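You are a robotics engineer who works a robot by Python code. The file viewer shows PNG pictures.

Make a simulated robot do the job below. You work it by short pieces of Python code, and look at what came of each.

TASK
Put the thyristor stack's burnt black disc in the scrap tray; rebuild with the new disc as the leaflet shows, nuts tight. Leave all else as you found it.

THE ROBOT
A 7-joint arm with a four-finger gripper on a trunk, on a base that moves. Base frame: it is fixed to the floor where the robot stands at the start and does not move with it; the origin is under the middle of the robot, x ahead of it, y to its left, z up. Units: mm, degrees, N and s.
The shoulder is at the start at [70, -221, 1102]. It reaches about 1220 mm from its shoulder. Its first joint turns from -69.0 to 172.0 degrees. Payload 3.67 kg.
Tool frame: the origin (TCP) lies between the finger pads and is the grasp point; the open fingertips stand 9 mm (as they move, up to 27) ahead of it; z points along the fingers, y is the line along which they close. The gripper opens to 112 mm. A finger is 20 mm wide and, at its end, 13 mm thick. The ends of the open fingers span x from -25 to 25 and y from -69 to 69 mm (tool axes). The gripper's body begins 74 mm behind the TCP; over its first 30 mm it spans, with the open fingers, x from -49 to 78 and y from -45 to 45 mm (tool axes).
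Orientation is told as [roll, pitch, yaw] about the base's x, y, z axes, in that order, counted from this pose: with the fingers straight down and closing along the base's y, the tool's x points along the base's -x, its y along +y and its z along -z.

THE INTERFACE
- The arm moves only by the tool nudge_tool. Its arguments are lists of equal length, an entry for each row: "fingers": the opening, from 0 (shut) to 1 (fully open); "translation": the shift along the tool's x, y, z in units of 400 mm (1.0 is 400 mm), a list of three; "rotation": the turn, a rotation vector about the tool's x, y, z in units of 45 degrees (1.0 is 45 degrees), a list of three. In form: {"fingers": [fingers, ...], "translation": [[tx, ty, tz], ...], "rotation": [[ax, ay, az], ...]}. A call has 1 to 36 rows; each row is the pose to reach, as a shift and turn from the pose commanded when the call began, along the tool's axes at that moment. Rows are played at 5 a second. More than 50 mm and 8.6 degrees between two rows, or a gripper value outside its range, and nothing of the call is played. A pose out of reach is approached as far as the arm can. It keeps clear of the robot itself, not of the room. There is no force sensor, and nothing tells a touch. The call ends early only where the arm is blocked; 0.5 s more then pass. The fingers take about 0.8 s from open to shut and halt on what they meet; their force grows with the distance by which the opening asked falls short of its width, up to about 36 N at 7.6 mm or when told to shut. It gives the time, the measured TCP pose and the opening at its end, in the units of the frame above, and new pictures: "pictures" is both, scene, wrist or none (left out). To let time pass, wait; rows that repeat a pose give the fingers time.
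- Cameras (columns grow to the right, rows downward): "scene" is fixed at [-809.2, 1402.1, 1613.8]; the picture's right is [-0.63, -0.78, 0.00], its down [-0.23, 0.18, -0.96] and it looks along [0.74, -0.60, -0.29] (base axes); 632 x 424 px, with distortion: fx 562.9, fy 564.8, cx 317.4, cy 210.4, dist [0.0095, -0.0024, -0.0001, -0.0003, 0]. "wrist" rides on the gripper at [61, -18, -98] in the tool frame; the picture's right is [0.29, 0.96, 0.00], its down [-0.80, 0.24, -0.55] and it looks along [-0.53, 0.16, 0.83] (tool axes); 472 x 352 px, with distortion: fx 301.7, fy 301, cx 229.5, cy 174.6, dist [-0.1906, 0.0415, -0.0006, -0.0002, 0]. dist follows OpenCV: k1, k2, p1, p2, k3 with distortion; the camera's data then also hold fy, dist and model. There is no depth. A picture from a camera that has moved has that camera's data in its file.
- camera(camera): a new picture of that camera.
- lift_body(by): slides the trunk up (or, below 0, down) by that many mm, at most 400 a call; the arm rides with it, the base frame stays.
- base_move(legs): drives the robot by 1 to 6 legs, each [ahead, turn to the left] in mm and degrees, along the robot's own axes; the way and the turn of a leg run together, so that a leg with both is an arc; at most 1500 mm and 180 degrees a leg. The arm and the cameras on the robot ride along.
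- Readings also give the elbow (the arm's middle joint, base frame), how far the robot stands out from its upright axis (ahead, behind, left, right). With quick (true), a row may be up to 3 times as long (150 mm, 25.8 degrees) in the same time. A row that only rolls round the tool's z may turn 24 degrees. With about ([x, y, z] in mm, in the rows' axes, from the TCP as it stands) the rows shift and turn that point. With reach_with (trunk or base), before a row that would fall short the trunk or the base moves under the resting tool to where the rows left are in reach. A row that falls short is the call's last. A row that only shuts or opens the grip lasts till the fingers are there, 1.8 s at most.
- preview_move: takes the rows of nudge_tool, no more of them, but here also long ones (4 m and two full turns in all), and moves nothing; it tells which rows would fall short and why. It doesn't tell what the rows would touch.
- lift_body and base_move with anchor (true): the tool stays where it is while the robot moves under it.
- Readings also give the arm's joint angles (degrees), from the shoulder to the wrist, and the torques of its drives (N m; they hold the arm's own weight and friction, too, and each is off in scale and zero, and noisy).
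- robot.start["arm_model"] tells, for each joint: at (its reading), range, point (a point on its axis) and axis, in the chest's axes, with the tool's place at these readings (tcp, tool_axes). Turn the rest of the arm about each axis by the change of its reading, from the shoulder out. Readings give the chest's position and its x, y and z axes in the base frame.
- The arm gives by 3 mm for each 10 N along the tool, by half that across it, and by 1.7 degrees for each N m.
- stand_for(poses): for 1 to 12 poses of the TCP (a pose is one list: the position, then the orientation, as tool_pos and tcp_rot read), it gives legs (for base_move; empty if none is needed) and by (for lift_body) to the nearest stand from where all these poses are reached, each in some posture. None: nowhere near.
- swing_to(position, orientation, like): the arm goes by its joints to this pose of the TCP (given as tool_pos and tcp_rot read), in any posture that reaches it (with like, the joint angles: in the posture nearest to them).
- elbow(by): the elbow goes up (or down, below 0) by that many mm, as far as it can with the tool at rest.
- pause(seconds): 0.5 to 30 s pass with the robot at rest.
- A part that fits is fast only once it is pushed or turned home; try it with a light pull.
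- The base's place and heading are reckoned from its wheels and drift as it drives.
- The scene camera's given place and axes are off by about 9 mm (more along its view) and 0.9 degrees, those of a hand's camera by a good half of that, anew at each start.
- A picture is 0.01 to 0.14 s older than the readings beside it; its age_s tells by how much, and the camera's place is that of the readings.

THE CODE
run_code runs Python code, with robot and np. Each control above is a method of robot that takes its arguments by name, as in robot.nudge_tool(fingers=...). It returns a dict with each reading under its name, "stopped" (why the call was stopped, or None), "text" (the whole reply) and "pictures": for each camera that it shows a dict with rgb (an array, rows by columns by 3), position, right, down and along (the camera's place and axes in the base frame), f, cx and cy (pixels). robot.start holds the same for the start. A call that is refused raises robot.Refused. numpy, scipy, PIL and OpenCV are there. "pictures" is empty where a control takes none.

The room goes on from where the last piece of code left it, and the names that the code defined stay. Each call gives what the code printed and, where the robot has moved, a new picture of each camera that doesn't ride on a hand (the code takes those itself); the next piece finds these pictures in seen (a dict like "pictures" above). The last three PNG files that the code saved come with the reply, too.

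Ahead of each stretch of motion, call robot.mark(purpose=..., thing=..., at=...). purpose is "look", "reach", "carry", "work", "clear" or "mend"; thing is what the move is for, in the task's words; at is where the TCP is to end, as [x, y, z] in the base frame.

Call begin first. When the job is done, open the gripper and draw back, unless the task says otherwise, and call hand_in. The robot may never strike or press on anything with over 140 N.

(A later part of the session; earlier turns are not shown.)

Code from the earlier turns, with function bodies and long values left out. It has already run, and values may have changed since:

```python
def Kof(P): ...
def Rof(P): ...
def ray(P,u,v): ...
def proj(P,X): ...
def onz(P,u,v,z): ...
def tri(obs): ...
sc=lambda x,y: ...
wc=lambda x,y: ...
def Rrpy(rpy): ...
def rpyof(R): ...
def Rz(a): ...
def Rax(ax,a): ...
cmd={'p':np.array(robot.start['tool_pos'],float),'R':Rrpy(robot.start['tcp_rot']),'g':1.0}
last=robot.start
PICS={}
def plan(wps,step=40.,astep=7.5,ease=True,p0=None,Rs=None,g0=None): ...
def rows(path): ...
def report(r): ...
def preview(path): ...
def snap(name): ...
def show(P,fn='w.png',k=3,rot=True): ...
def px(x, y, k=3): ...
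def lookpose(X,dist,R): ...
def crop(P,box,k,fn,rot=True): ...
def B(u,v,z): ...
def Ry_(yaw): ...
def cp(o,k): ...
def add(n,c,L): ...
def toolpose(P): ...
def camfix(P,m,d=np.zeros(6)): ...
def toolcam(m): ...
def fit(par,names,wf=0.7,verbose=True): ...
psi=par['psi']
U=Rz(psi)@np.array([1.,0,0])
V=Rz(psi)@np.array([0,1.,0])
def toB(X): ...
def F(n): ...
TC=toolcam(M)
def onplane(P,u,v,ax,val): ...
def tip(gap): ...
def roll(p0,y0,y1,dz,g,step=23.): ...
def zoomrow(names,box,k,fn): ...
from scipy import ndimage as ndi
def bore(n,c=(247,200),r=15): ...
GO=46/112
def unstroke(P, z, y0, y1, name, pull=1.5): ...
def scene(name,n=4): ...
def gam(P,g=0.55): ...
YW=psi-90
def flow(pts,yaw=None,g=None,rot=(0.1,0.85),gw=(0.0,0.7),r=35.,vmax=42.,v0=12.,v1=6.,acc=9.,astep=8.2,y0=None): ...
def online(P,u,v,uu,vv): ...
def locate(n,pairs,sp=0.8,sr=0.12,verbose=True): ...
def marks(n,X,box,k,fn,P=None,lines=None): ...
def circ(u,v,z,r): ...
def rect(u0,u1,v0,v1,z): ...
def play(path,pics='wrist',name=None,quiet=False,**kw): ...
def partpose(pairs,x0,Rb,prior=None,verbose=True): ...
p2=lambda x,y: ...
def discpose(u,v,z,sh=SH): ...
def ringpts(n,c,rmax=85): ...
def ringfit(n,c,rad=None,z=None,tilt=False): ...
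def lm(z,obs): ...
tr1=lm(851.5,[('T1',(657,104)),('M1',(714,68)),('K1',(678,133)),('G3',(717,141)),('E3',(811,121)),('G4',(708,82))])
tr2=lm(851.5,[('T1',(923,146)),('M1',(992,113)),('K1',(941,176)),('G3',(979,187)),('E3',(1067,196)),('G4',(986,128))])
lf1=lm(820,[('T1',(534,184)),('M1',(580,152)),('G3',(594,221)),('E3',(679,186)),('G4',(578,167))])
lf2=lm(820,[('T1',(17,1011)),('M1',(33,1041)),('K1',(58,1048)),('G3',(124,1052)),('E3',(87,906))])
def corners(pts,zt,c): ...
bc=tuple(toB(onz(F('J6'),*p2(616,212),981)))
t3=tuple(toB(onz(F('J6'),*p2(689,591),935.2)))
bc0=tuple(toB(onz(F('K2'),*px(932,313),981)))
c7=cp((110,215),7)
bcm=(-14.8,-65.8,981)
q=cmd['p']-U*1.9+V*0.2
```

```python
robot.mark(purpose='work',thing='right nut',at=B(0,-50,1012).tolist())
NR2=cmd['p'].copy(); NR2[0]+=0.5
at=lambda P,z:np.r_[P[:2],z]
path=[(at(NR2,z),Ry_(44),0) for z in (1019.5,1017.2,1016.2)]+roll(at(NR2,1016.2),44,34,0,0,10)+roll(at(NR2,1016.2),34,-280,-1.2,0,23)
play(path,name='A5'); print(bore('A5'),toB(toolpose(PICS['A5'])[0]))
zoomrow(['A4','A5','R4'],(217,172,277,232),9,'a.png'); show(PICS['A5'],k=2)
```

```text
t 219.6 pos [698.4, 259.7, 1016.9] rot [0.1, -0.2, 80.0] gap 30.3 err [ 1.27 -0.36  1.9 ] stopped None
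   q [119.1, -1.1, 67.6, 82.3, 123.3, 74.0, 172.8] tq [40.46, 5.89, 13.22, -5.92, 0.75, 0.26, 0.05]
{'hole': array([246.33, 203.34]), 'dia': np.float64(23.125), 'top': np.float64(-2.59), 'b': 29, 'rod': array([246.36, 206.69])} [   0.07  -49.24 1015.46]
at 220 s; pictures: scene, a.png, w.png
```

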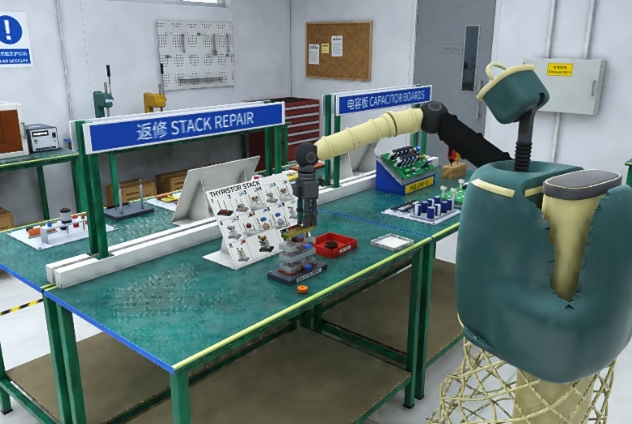

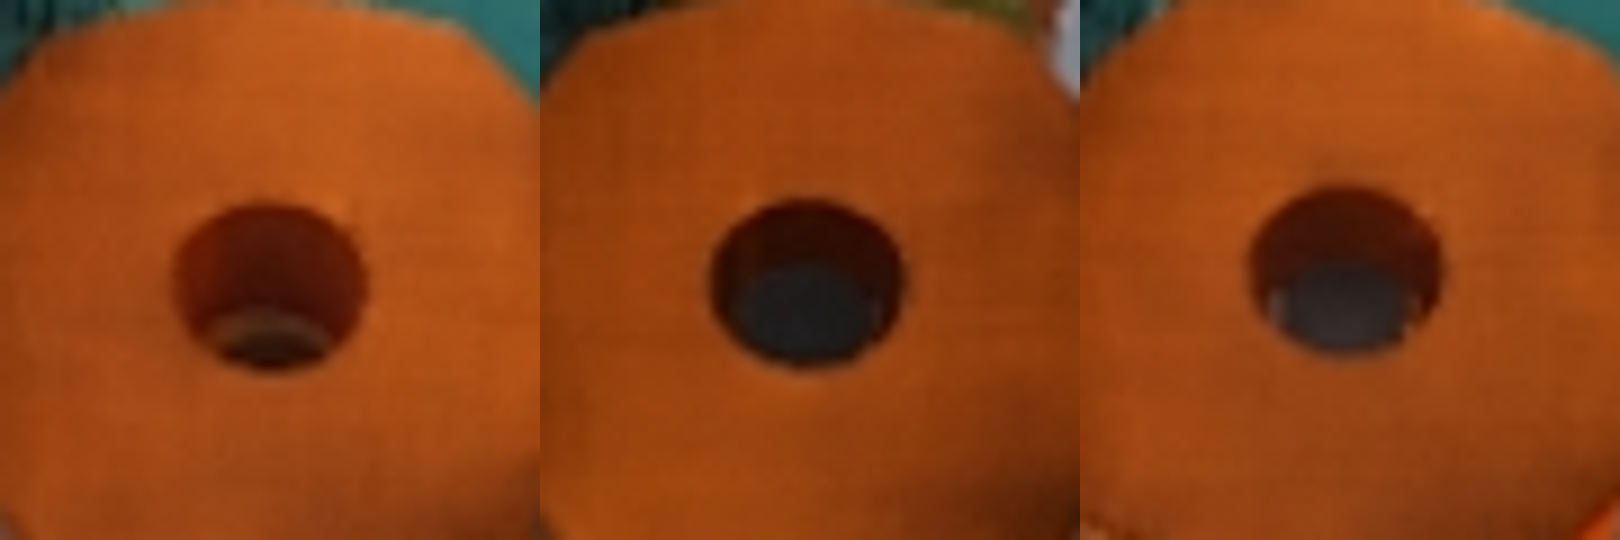

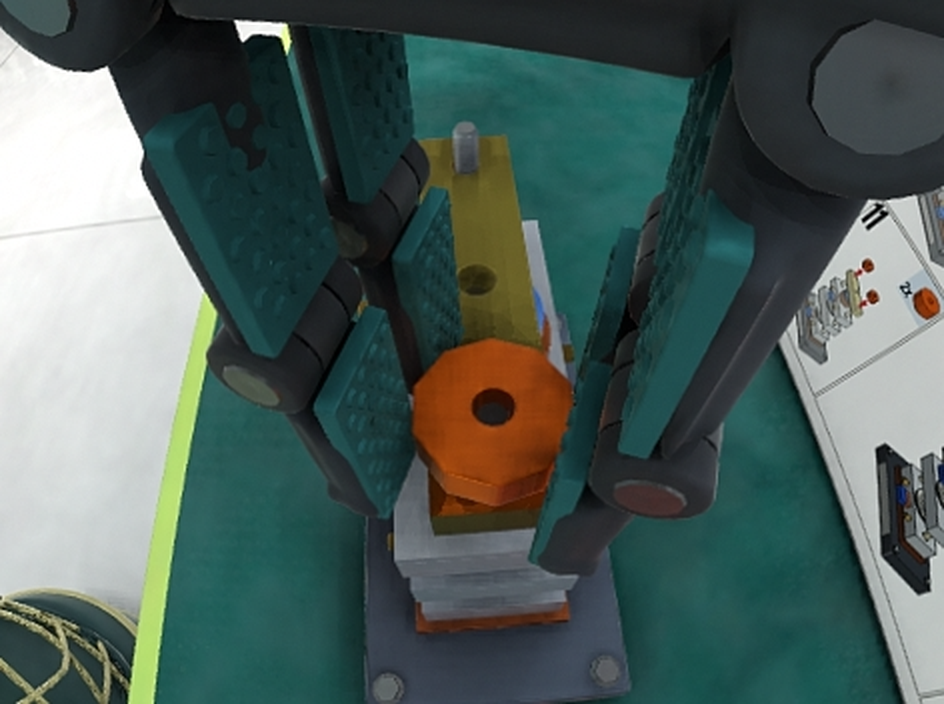

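```python
def stroke(P,z,yprev,y0,y1,name,press=0.3):
    p=at(P,z); drop=1.3*(y0-y1)/360
    path=[(p,Ry_(yprev),GO)]+roll(p,yprev,y0,0,GO,23.5)+[(p,Ry_(y0),0.0)]+roll(p,y0,y1,-drop-press,0,23.5)
    play(path,name=name); print('   ',name,bore(name),toB(toolpose(PICS[name])[0])); return z-drop
NR2[0]+=0.3; NR2[1]-=0.2
zR=1014.4
zR=stroke(NR2,zR,-280,62,-262,'A6')
zR=stroke(NR2,zR,-262,62,-262,'A7')
zoomrow(['A5','A6','A7','N2'],(222,177,272,227),8,'a.png'); show(PICS['A7'],k=2)
```

```text
t 227.2 pos [698.8, 258.8, 1012.3] rot [-0.1, -0.2, 98.1] gap 30.9 err [ 1.37 -1.06 -0.63] stopped None
   q [125.3, -4.3, 59.0, 82.5, 133.1, 67.7, 149.7] tq [42.31, 8.44, 11.68, -9.85, 0.11, -0.98, 0.03]
    A6 {'hole': array([247.89, 198.62]), 'dia': np.float64(22.875), 'top': np.float64(-3.87), 'b': 57, 'rod': array([247.55, 201.61])} [  -0.46  -49.98 1010.78]
t 234.6 pos [699.3, 259.0, 1012.2] rot [-0.1, -0.2, 98.1] gap 31.8 err [ 1.87 -0.86  0.44] stopped None
   q [124.4, -3.8, 60.1, 82.4, 131.7, 68.4, 150.4] tq [40.39, 9.28, 8.51, -7.03, -0.03, -0.19, 0.06]
    A7 {'hole': array([246.56, 199.54]), 'dia': np.float64(22.5), 'top': np.float64(-5.04), 'b': 83, 'rod': array([246.11, 201.04])} [   0.2   -48.97 1010.79]
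at 235 s; pictures: scene, a.png, w.png
```

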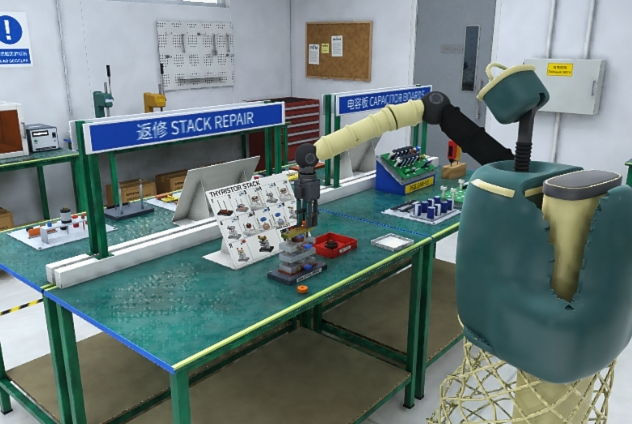

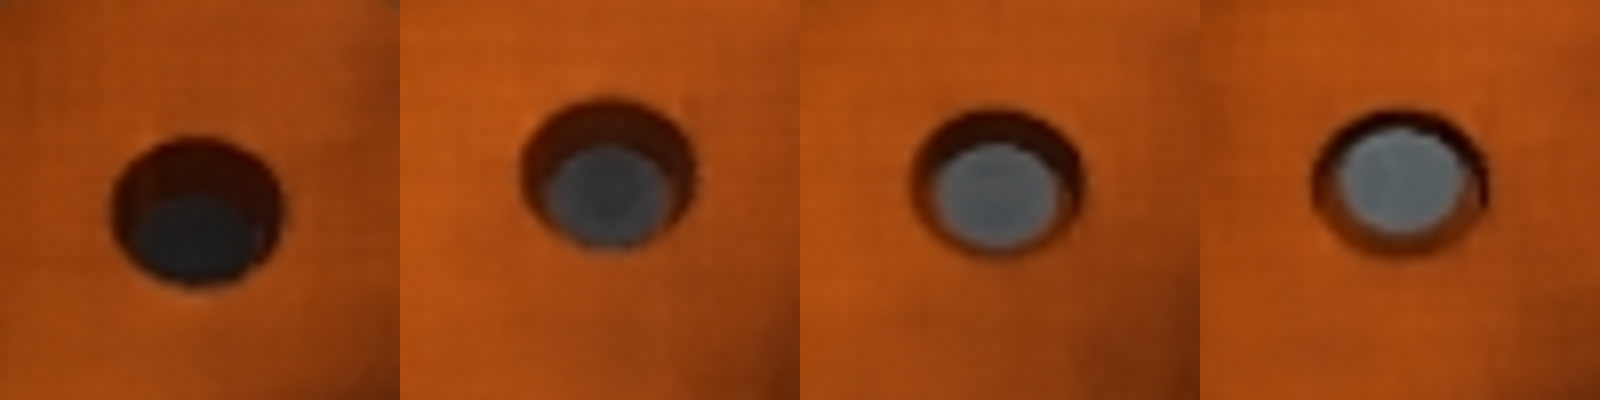

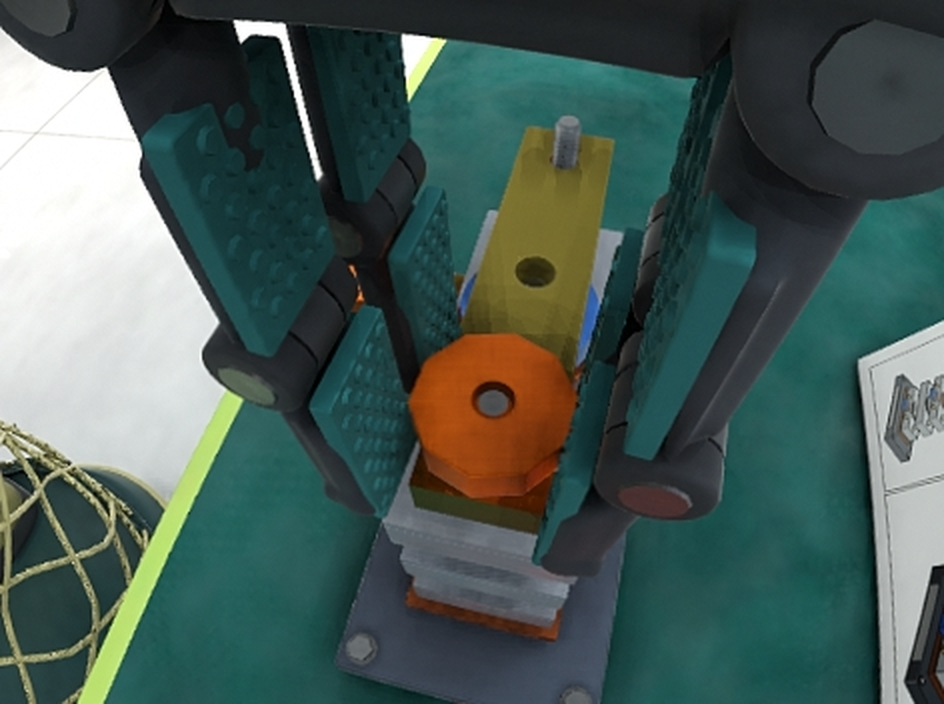

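```python
zR=stroke(NR2,1012.3,-262,62,-208,'A8',press=0.0)
zoomrow(['A7','A8','N2'],(222,177,272,227),8,'a.png'); show(PICS['A8'],k=2)
```

```text
t 241.5 pos [699.7, 258.6, 1010.9] rot [-0.3, -0.2, 151.9] gap 29.7 err [ 2.27 -1.26 -0.42] stopped None
   q [117.7, -0.6, 68.9, 82.5, 121.5, 74.6, 101.6] tq [41.51, 5.74, 14.15, -3.65, 0.88, 0.86, 0.23]
    A8 {'hole': array([245.97, 199.28]), 'dia': np.float64(23.125), 'top': np.float64(-5.91), 'b': 134, 'rod': array([246.16, 199.97])} [   0.53  -49.23 1009.82]
at 241 s; pictures: scene, a.png, w.png
```

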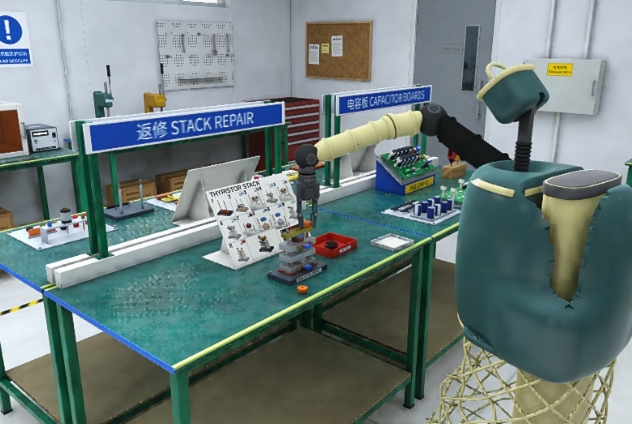

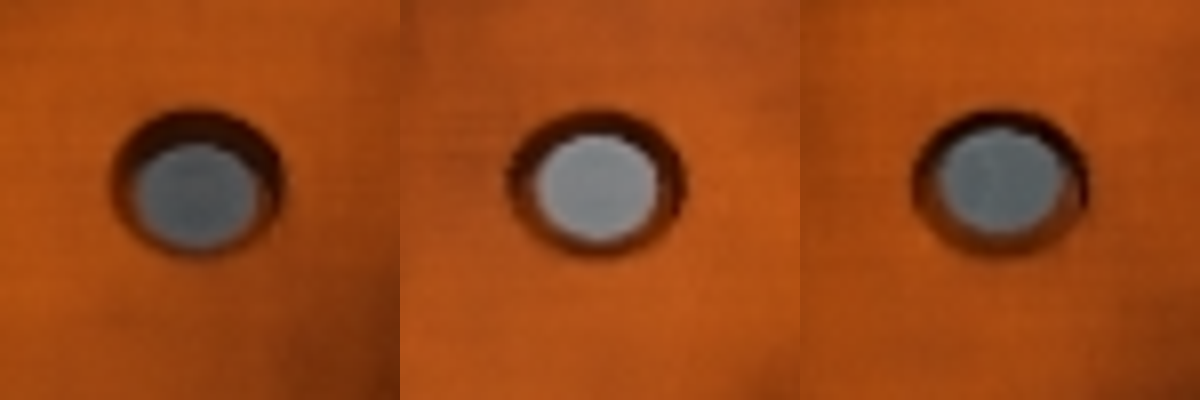

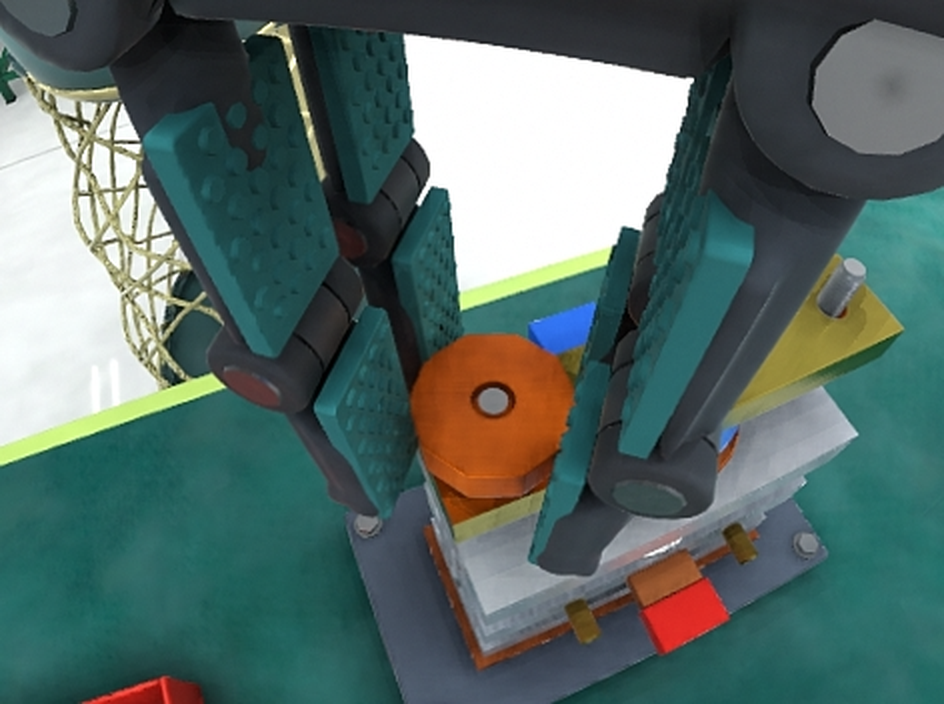

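```python
NR2[0]+=0.5; NR2[1]-=0.2
p=at(NR2,1011.3)
play(roll(p,-208,-262,-0.1,0,18),name='A9'); print(bore('A9'))
p=at(NR2,1011.3)
if abs(last['joint torques'][6]-0.1)<0.35:
    play([(p,Ry_(-262),GO)]+roll(p,-262,-10,0,GO,23.5)+[(p,Ry_(-10),0.0)]+roll(p,-10,-90,-0.1,0,16),name='A10'); print(bore('A10'))
    y=-90; k=11
    while abs(last['joint torques'][6]-0.1)<0.35 and abs(((last['tcp_rot'][2]-y+180)%360)-180)<1.0 and y>-200:
        play(roll(at(NR2,1011.2),y,y-30,0,0,10),name=f'A{k}'); print(y-30,bore(f'A{k}')); y-=30; k+=1
    show(PICS[f'A{k-1}'])
```

```text
t 242.4 pos [699.6, 258.3, 1010.7] rot [0.0, -0.4, 97.9] gap 29.7 err [ 1.67 -1.36 -0.5 ] stopped None
   q [123.6, -3.3, 61.1, 82.6, 130.4, 68.8, 151.3] tq [42.16, 8.36, 10.81, -7.83, 0.34, 0.21, 0.11]
{'hole': array([246.49, 199.56]), 'dia': np.float64(23.125), 'top': np.float64(-6.18), 'b': 100, 'rod': array([246.12, 199.72])}
t 247.3 pos [699.3, 258.3, 1011.2] rot [-0.3, 0.2, -89.7] gap 31.8 err [ 1.37 -1.36  0.  ] stopped None
   q [107.7, 1.9, 81.5, 82.3, 109.0, 84.8, -12.1] tq [44.86, 3.94, 14.63, -3.61, -0.45, -0.52, 0.26]
{'hole': array([245.29, 201.72]), 'dia': np.float64(23.0), 'top': np.float64(-6.35), 'b': 93, 'rod': array([245.58, 201.9 ])}
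t 248.4 pos [697.5, 259.0, 1010.9] rot [-0.5, 0.0, -119.3] gap 31.8 err [-0.43 -0.66 -0.3 ] stopped None
   q [109.6, 1.7, 79.3, 82.3, 111.4, 83.1, 16.8] tq [45.96, 5.31, 13.87, -6.38, -0.37, -0.68, 0.56]
-120 {'hole': array([244.42, 202.53]), 'dia': np.float64(23.125), 'top': np.float64(-6.66), 'b': 83, 'rod': array([244.75, 202.59])}
at 248 s; pictures: scene, w.png
```

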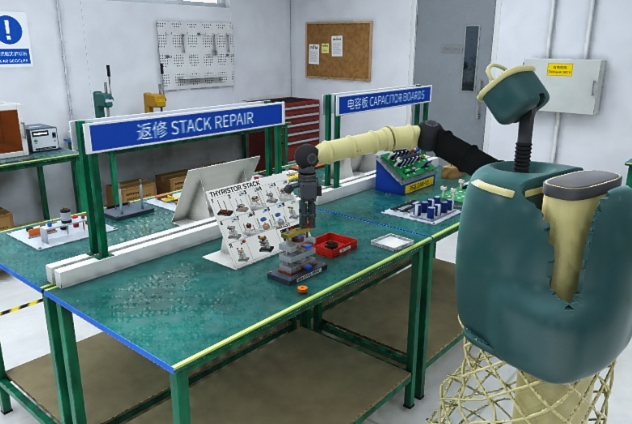

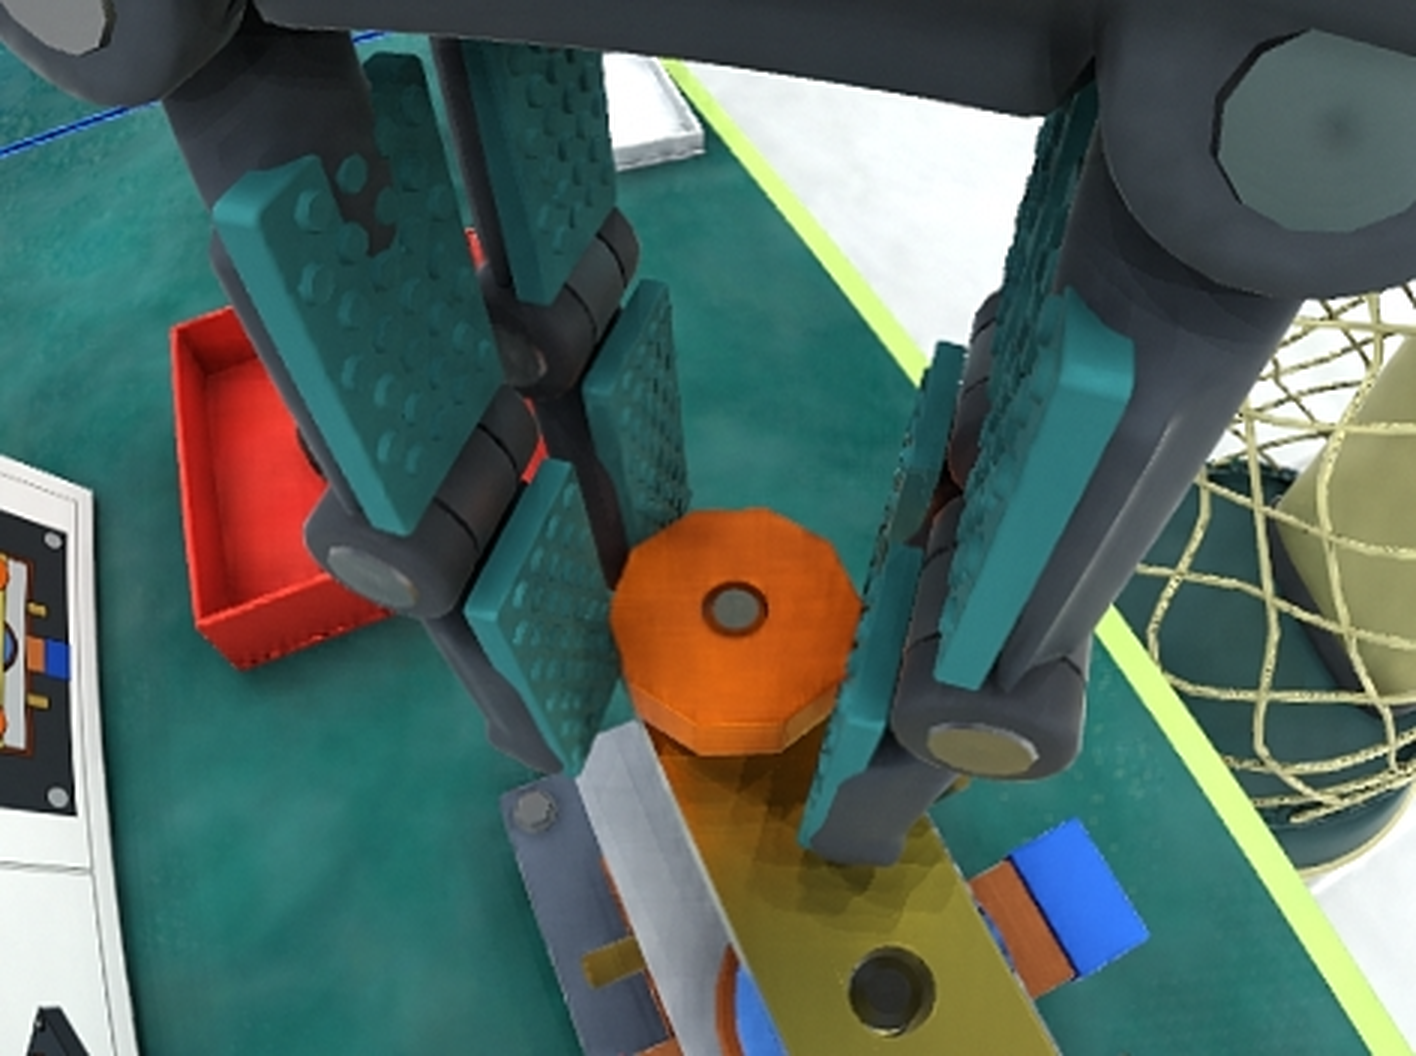

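```python
play(roll(at(NR2,1011.2),-120,-134,0,0,7),name='A12'); print(bore('A12'))
print([robot.camera(camera='wrist').get('joint torques') for _ in range(1)])
zoomrow(['A10','A11','A12'],(197,160,297,260),6,'a.png')
```

```text
t 249.1 pos [696.8, 259.6, 1011.6] rot [-0.1, 0.0, -133.3] gap 29.8 err [-1.13 -0.06  0.4 ] stopped None
   q [110.9, 1.3, 77.7, 82.2, 112.7, 82.0, 30.3] tq [44.49, 6.54, 13.55, -4.98, -0.1, 0.01, 0.57]
{'hole': array([246.13, 200.84]), 'dia': np.float64(22.75), 'top': np.float64(-6.46), 'b': 96, 'rod': array([246.3 , 200.89])}
[None]
at 249 s; pictures: scene, a.png
```

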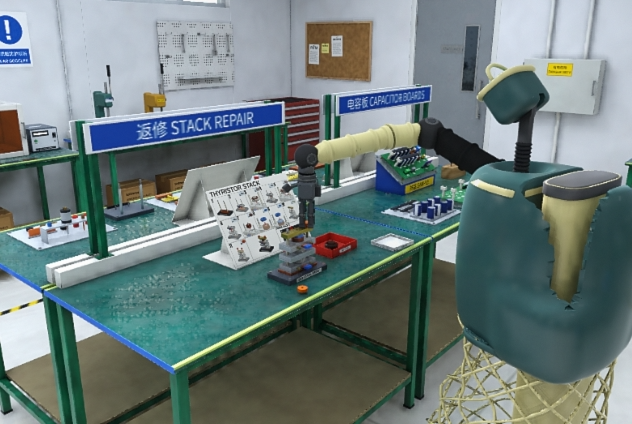

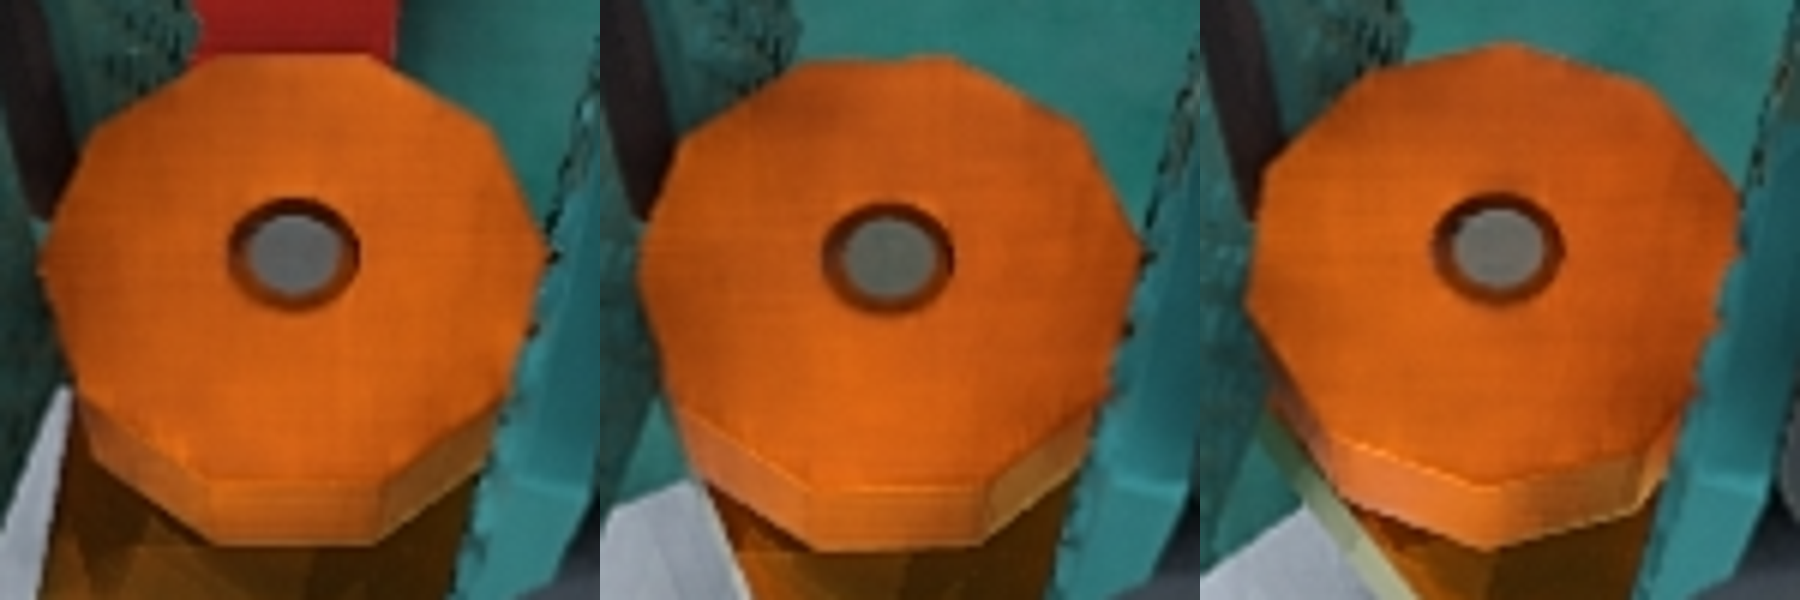

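```python
def nutang(n):
    """corner phase of the nut (deg, mod 36) in the bench frame, from the far half of its outline"""
    b=bore(n); h=b['hole']; c=onplane(TC,471-h[0],351-h[1],0,0); im=PICS[n]['rgb'].astype(np.float32); d=im[...,0]-im[...,2]-0.6*np.maximum(0,im[...,1]-0.5*im[...,0])*3
    A=np.radians(np.arange(135,226,1.5)-16); rs=[]
    for a in A:
        rr=np.arange(12,20,0.05); X=c+np.c_[rr*np.cos(a),rr*np.sin(a),0*rr]; uv=proj(TC,X); v=ndi.gaussian_filter1d(ndi.map_coordinates(d,[uv[:,1],uv[:,0]],order=1),4)
        rs.append(rr[np.argmin(np.gradient(v))])
    rs=np.array(rs); best=None
    for ph in np.arange(0,36,0.25):
        m=np.cos(np.radians(18))/np.cos(np.radians((np.degrees(A)-ph)%36-18)); Mx=np.c_[m,np.cos(A),np.sin(A)]
        w=np.ones(len(A))
        for _ in range(4):
            co=np.linalg.lstsq(Mx*w[:,None],rs*w,rcond=None)[0]; e=rs-Mx@co; w=1/np.sqrt(1+(e/0.15)**2)
        cst=np.sum(np.log1p((e/0.15)**2))
        if co[0]>10 and (best is None or cst<best[0]): best=(cst,ph)
    yaw=rpyof(toolpose(PICS[n])[1])[2]
    return round(best[1],1),round((yaw+180-best[1]-psi)%36,1)
for n in ('N2','N3','A8','A9','A10','A11','A12'): print(n,nutang(n))
play(roll(at(NR2,1011.2),-134,-144,0,0,5),name='A13'); print(bore('A13'),nutang('A13'))
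zoomrow(['A12','A13'],(197,160,297,260),6,'a.png')
```

```text
N2 (np.float64(32.8), np.float64(35.6))
N3 (np.float64(33.8), np.float64(34.7))
A8 (np.float64(0.2), np.float64(32.0))
A9 (np.float64(34.2), np.float64(16.0))
A10 (np.float64(0.0), np.float64(6.8))
A11 (np.float64(35.8), np.float64(13.3))
A12 (np.float64(22.2), np.float64(12.8))
t 249.9 pos [696.8, 259.6, 1011.7] rot [-0.1, -0.1, -142.7] gap 29.8 err [-1.13 -0.06  0.5 ] stopped None
   q [111.6, 1.2, 76.8, 82.2, 113.7, 81.1, 39.4] tq [44.24, 6.96, 13.84, -5.34, 0.07, -0.24, 0.59]
{'hole': array([246.24, 200.9 ]), 'dia': np.float64(22.875), 'top': np.float64(-6.53), 'b': 91, 'rod': array([246.31, 200.88])} (np.float64(16.5), np.float64(9.2))
at 250 s; pictures: scene, a.png
```

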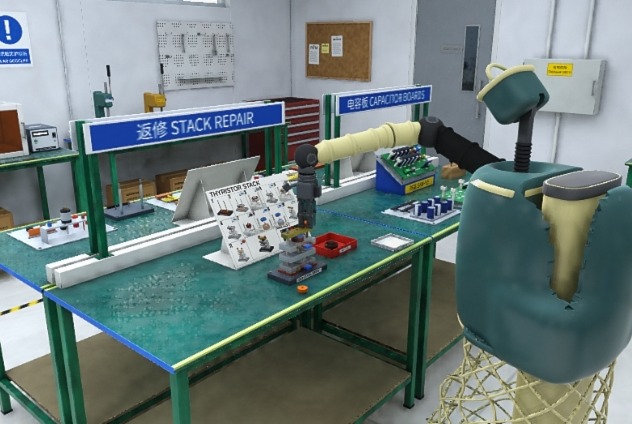

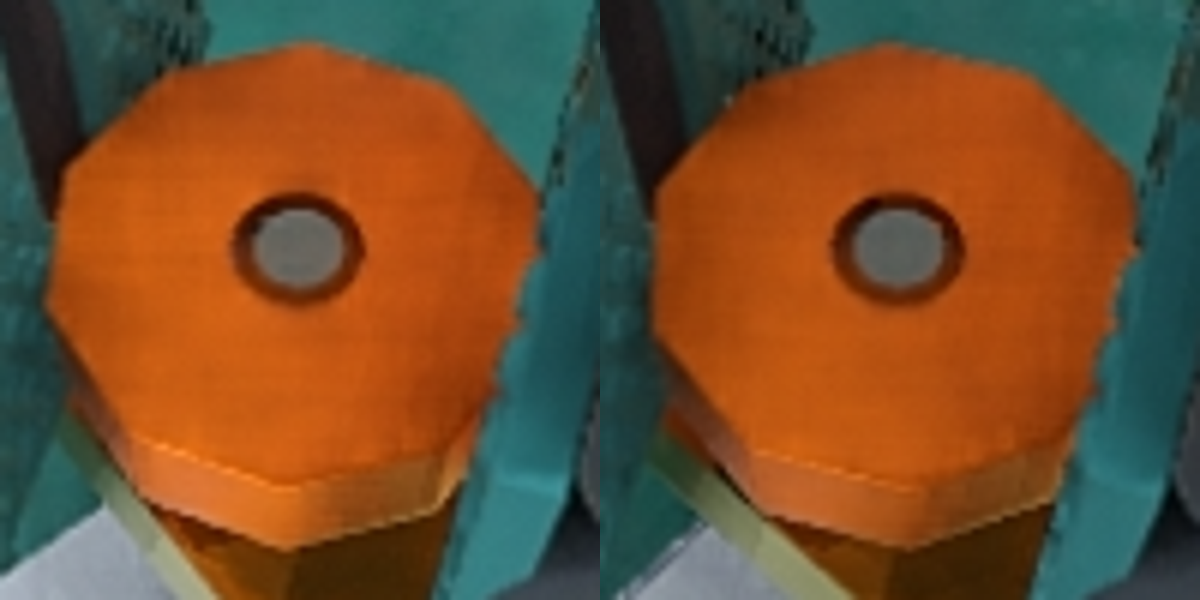

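```python
y=-144; k=14; prev=nutang('A13')
for i in range(3):
    play(roll(at(NR2,1011.2),y,y-12,0,0,6),name=f'A{k}'); y-=12; a=nutang(f'A{k}'); print(y,bore(f'A{k}'),a); k+=1
    adv=(prev[1]-a[1]+18)%36-18; print('advance',adv); prev=a
    if adv<5 or last['joint torques'][6]>1.2: break
zoomrow([f'A{j}' for j in range(13,k)],(197,160,297,260),4,'a.png'); show(PICS[f'A{k-1}'],k=2)
```

```text
t 250.8 pos [696.8, 259.5, 1011.7] rot [-0.3, -0.2, -154.4] gap 29.8 err [-1.13 -0.16  0.5 ] stopped None
   q [112.6, 1.0, 75.5, 82.3, 115.0, 80.1, 50.6] tq [44.78, 6.98, 12.91, -6.47, 0.04, 0.1, 0.75]
-156 {'hole': array([246.08, 200.92]), 'dia': np.float64(23.125), 'top': np.float64(-6.54), 'b': 93, 'rod': array([246.39, 200.86])} (np.float64(13.2), np.float64(0.7))
advance 8.5
t 251.6 pos [696.8, 259.5, 1011.6] rot [-0.3, -0.3, -166.1] gap 30.0 err [-1.13 -0.16  0.4 ] stopped None
   q [113.7, 0.7, 74.2, 82.3, 116.3, 78.9, 61.8] tq [45.13, 6.67, 14.59, -4.76, 0.93, -0.25, 0.91]
-168 {'hole': array([246.1 , 201.07]), 'dia': np.float64(22.75), 'top': np.float64(-6.7), 'b': 97, 'rod': array([246.34, 200.83])} (np.float64(10.0), np.float64(28.3))
advance 8.399999999999999
t 252.3 pos [696.8, 259.5, 1011.6] rot [-0.4, -0.1, -177.9] gap 30.4 err [-1.13 -0.16  0.4 ] stopped None
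   q [114.8, 0.4, 72.7, 82.5, 117.6, 77.7, 73.1] tq [43.79, 7.67, 13.9, -5.48, 0.87, -0.54, 1.15]
-180 {'hole': array([246.15, 200.8 ]), 'dia': np.float64(22.625), 'top': np.float64(-6.43), 'b': 116, 'rod': array([246.33, 200.8 ])} (np.float64(7.0), np.float64(19.5))
advance 8.8
at 252 s; pictures: scene, a.png, w.png
```

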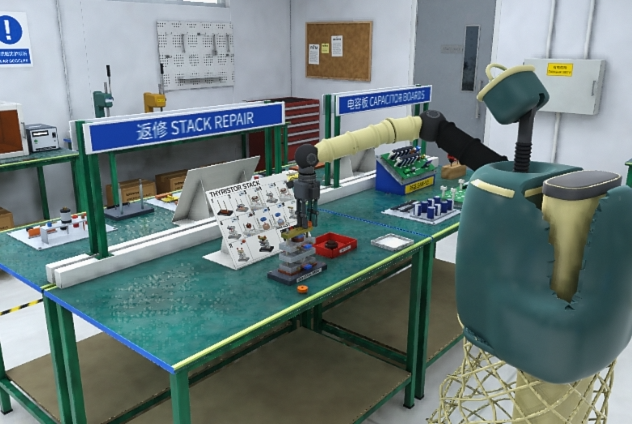

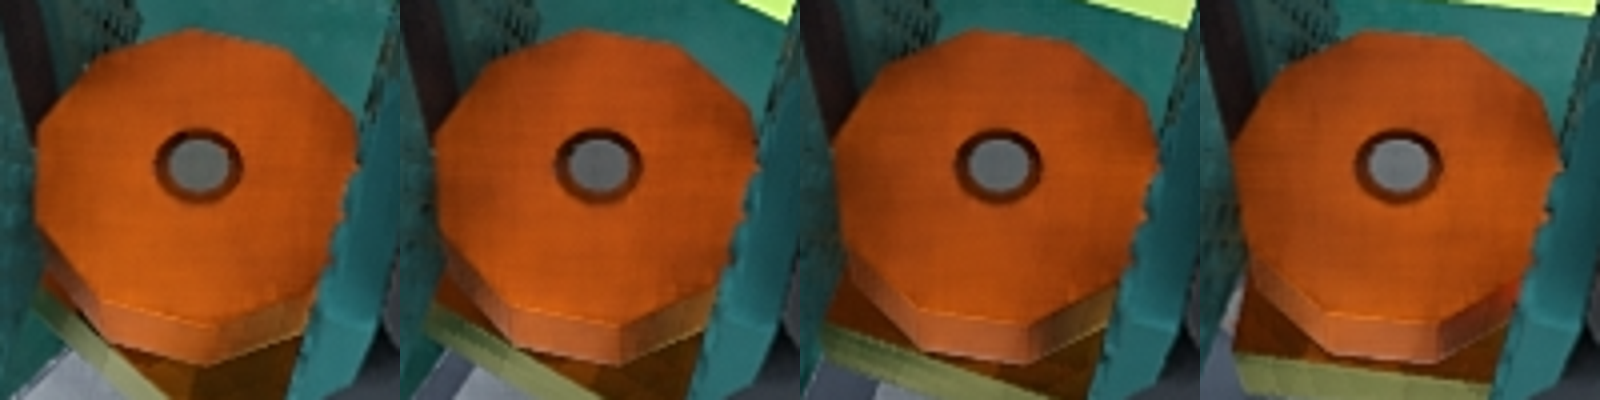

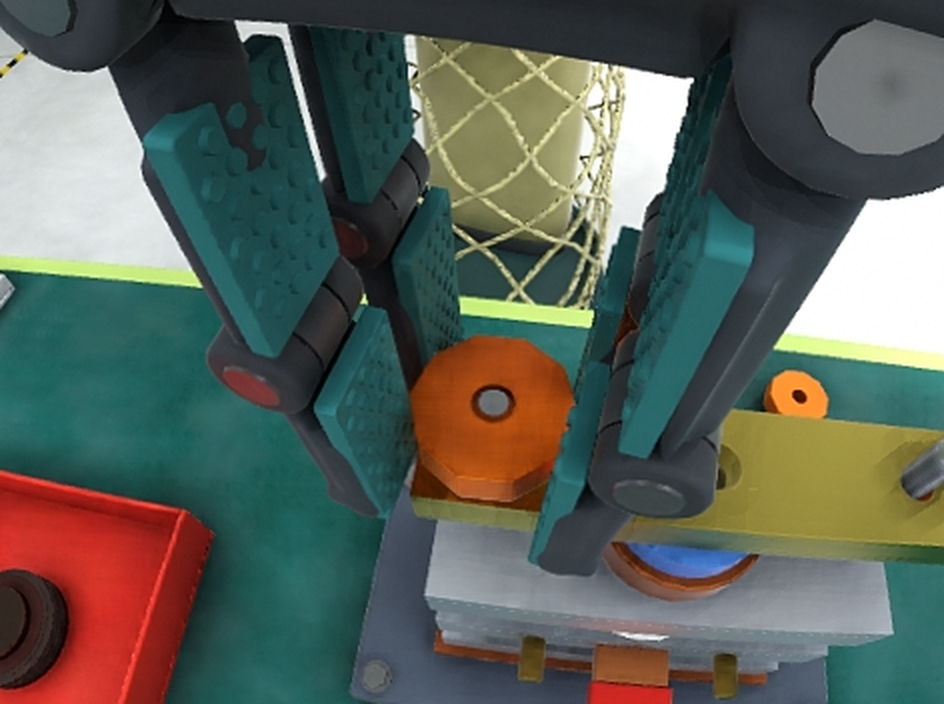

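```python
play([(at(NR2,1011.2),Ry_(-178),GO)],name='A20'); print(bore('A20'),nutang('A20'))
# left nut's corner phase, from picture A3
P=F('A3'); cL=onz(P,*px(206,759),834.9); print(toB(cL))
robot.mark(purpose='reach',thing='left nut',at=B(-115.4,106.4,849).tolist())
q=cmd['p'].copy(); YP2=YW+108-12
path=flow([np.r_[q[:2],1052],B(-115.6,106.4,1045),B(-115.6,106.4,875)],yaw=(-178,YP2),rot=(0.08,0.66),r=40,vmax=42,v0=10,v1=12); print(len(path)); preview(path)
play(path,name='Z1'); show(PICS['A20'],'a.png',2); show(PICS['Z1'])
```

```text
t 253.0 pos [698.0, 260.3, 1010.9] rot [-0.1, -0.3, -177.7] gap 45.5 err [ 0.07  0.64 -0.3 ] stopped None
   q [114.8, 0.3, 72.8, 82.3, 117.8, 77.9, 73.0] tq [44.51, 7.01, 13.3, -6.15, -0.01, 0.0, -0.07]
{'hole': array([244.69, 202.65]), 'dia': np.float64(22.625), 'top': np.float64(-6.52), 'b': 118, 'rod': array([244.84, 202.54])} (np.float64(7.2), np.float64(19.3))
[-115.74  103.36  834.9 ]
30
would fall short: row 24, 25, 26, 27, 28, 29, 30 (row 24: the arm would meet the robot's body; short by 2.0 mm and 80.0 degrees; another posture of the arm reaches the last pose; with reach_with the robot looks for a place from which the rows are in reach)
t 259.6 pos [554.0, 389.0, 876.4] rot [0.2, 0.2, 17.5] gap 45.5 err [-0.16 -0.45  1.4 ] stopped None
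   q [94.8, -10.7, 84.2, 86.3, 95.4, 83.5, -101.0] tq [41.66, 1.51, 16.93, 0.64, 0.05, 0.05, 0.2]
at 260 s; pictures: scene, a.png, w.png
```

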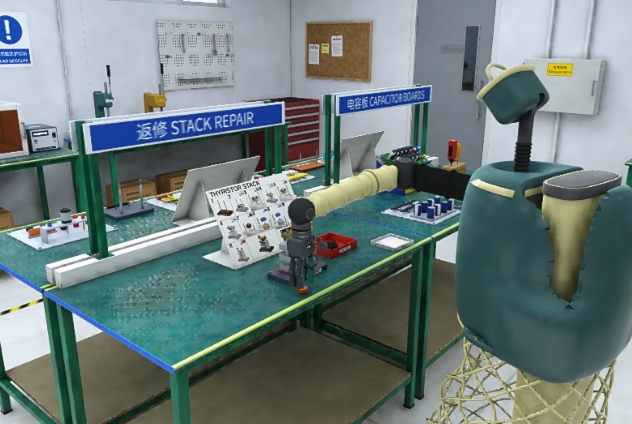

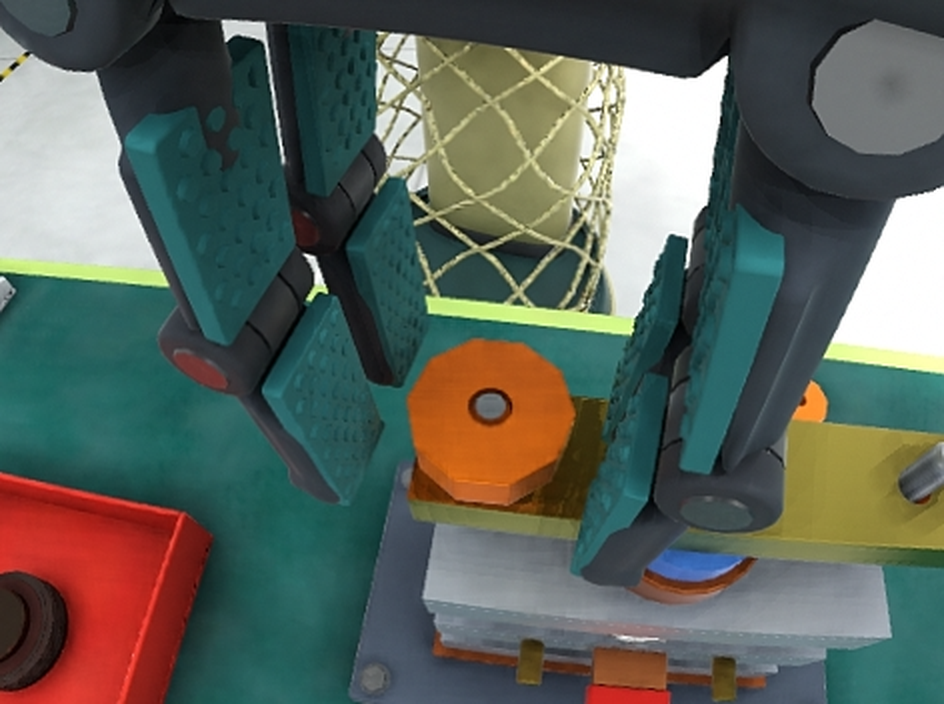

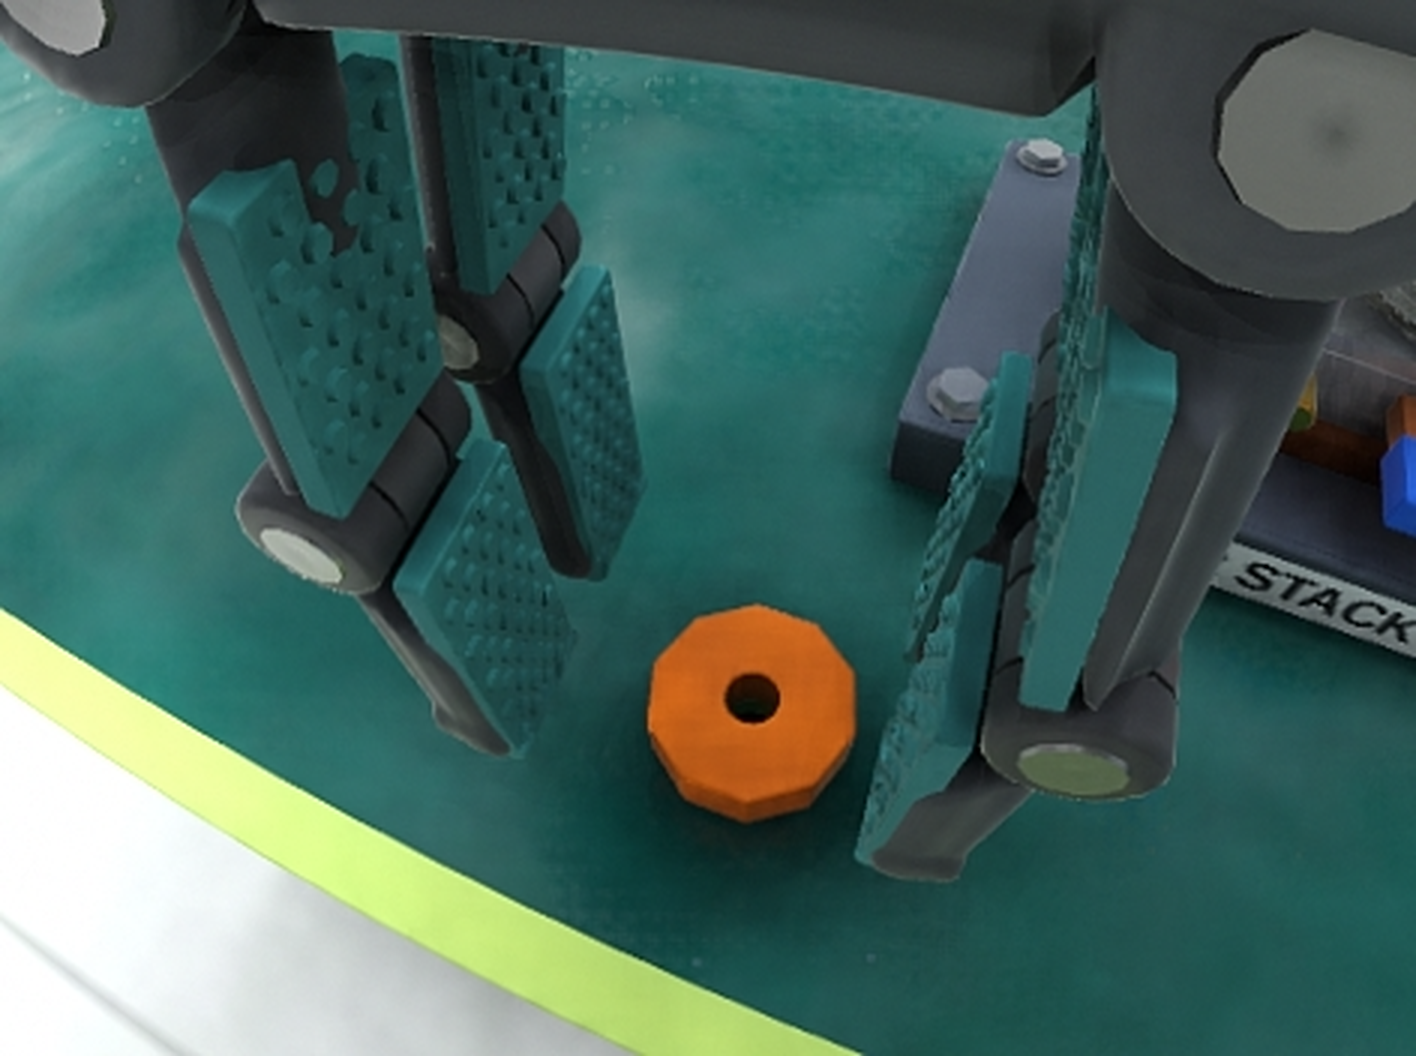

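```python
p,R=locate('Z1',[((-45,89.7,841.2),px(962,386)),((45,89.7,841.2),px(1043,151))])
zt=p[2]-834.9; c=onplane(TC,*px(752,698),2,zt); print(c)
an=corners([(757,603),(819,624),(853,673),(856,733),(815,782),(748,802),(684,779),(648,729),(652,666),(694,619)],zt,c); print(an)
dl=((an-18)+18)%36-18; yp=YP2-dl; print(dl,yp)
q=cmd['p']+cmd['R']@(c-np.array([0,0,13.8]))
play(flow([q],yaw=(YP2,yp),rot=(0,0.7),vmax=14,v0=10,v1=5,acc=5)+[(q,Ry_(yp),0.0)],name='Z2'); print(bore('Z2'))
robot.mark(purpose='carry',thing='left nut',at=B(0,50,1016).tolist())
YL=47.65
path=flow([np.r_[q[:2],1058],B(-1.0,49.9,1060),B(-1.0,49.9,1034)],yaw=(yp,YL),rot=(0.2,0.8),r=45,vmax=40,v0=7,v1=8,acc=7); preview(path)
play(path,name='Z3'); print(bore('Z3')); show(PICS['Z3']); show(PICS['Q7'],'a.png')
```

```text
Z1 tool [-115.37  106.29  875.09] rpy [ 0.21  0.1  17.6 ] d [-0.51 -1.23 -0.14 -0.   -0.03  0.  ] res [-0.1 -0.3  0.   0.2]
[ 1.14 -2.49 40.19]
[17.2 17.2 16.7 17.  16.6 16.8 16.8 16.9 16.9 16.9] [ 0.05 -0.13  0.  ]
-14.501252027265002
3.4987479727349964 14.155248224637099
t 261.1 pos [552.4, 388.1, 848.4] rot [0.2, 0.2, 14.3] gap 29.6 err [-1.43  1.37 -0.21] stopped None
   q [92.7, -10.6, 83.0, 86.6, 93.4, 82.6, -97.5] tq [41.05, 1.19, 16.47, -0.09, -0.07, 0.03, 0.07]
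{'hole': array([246.44, 201.37]), 'dia': np.float64(22.875), 'top': np.float64(-10.0), 'b': 21, 'rod': array([246.58, 204.36])}
every row is in reach
t 264.2 pos [677.7, 359.2, 1034.0] rot [0.6, 0.0, 47.6] gap 29.6 err [-0.11  1.94  0.  ] stopped None
   q [100.6, -8.5, 93.9, 71.8, 99.7, 95.2, -146.5] tq [44.86, 4.42, 15.0, -1.01, 0.0, 0.22, -0.02]
{'hole': array([246.39, 201.79]), 'dia': np.float64(21.125), 'top': np.float64(2.34), 'b': 20, 'rod': array([246.42, 207.81])}
at 264 s; pictures: scene, w.png, a.png
```

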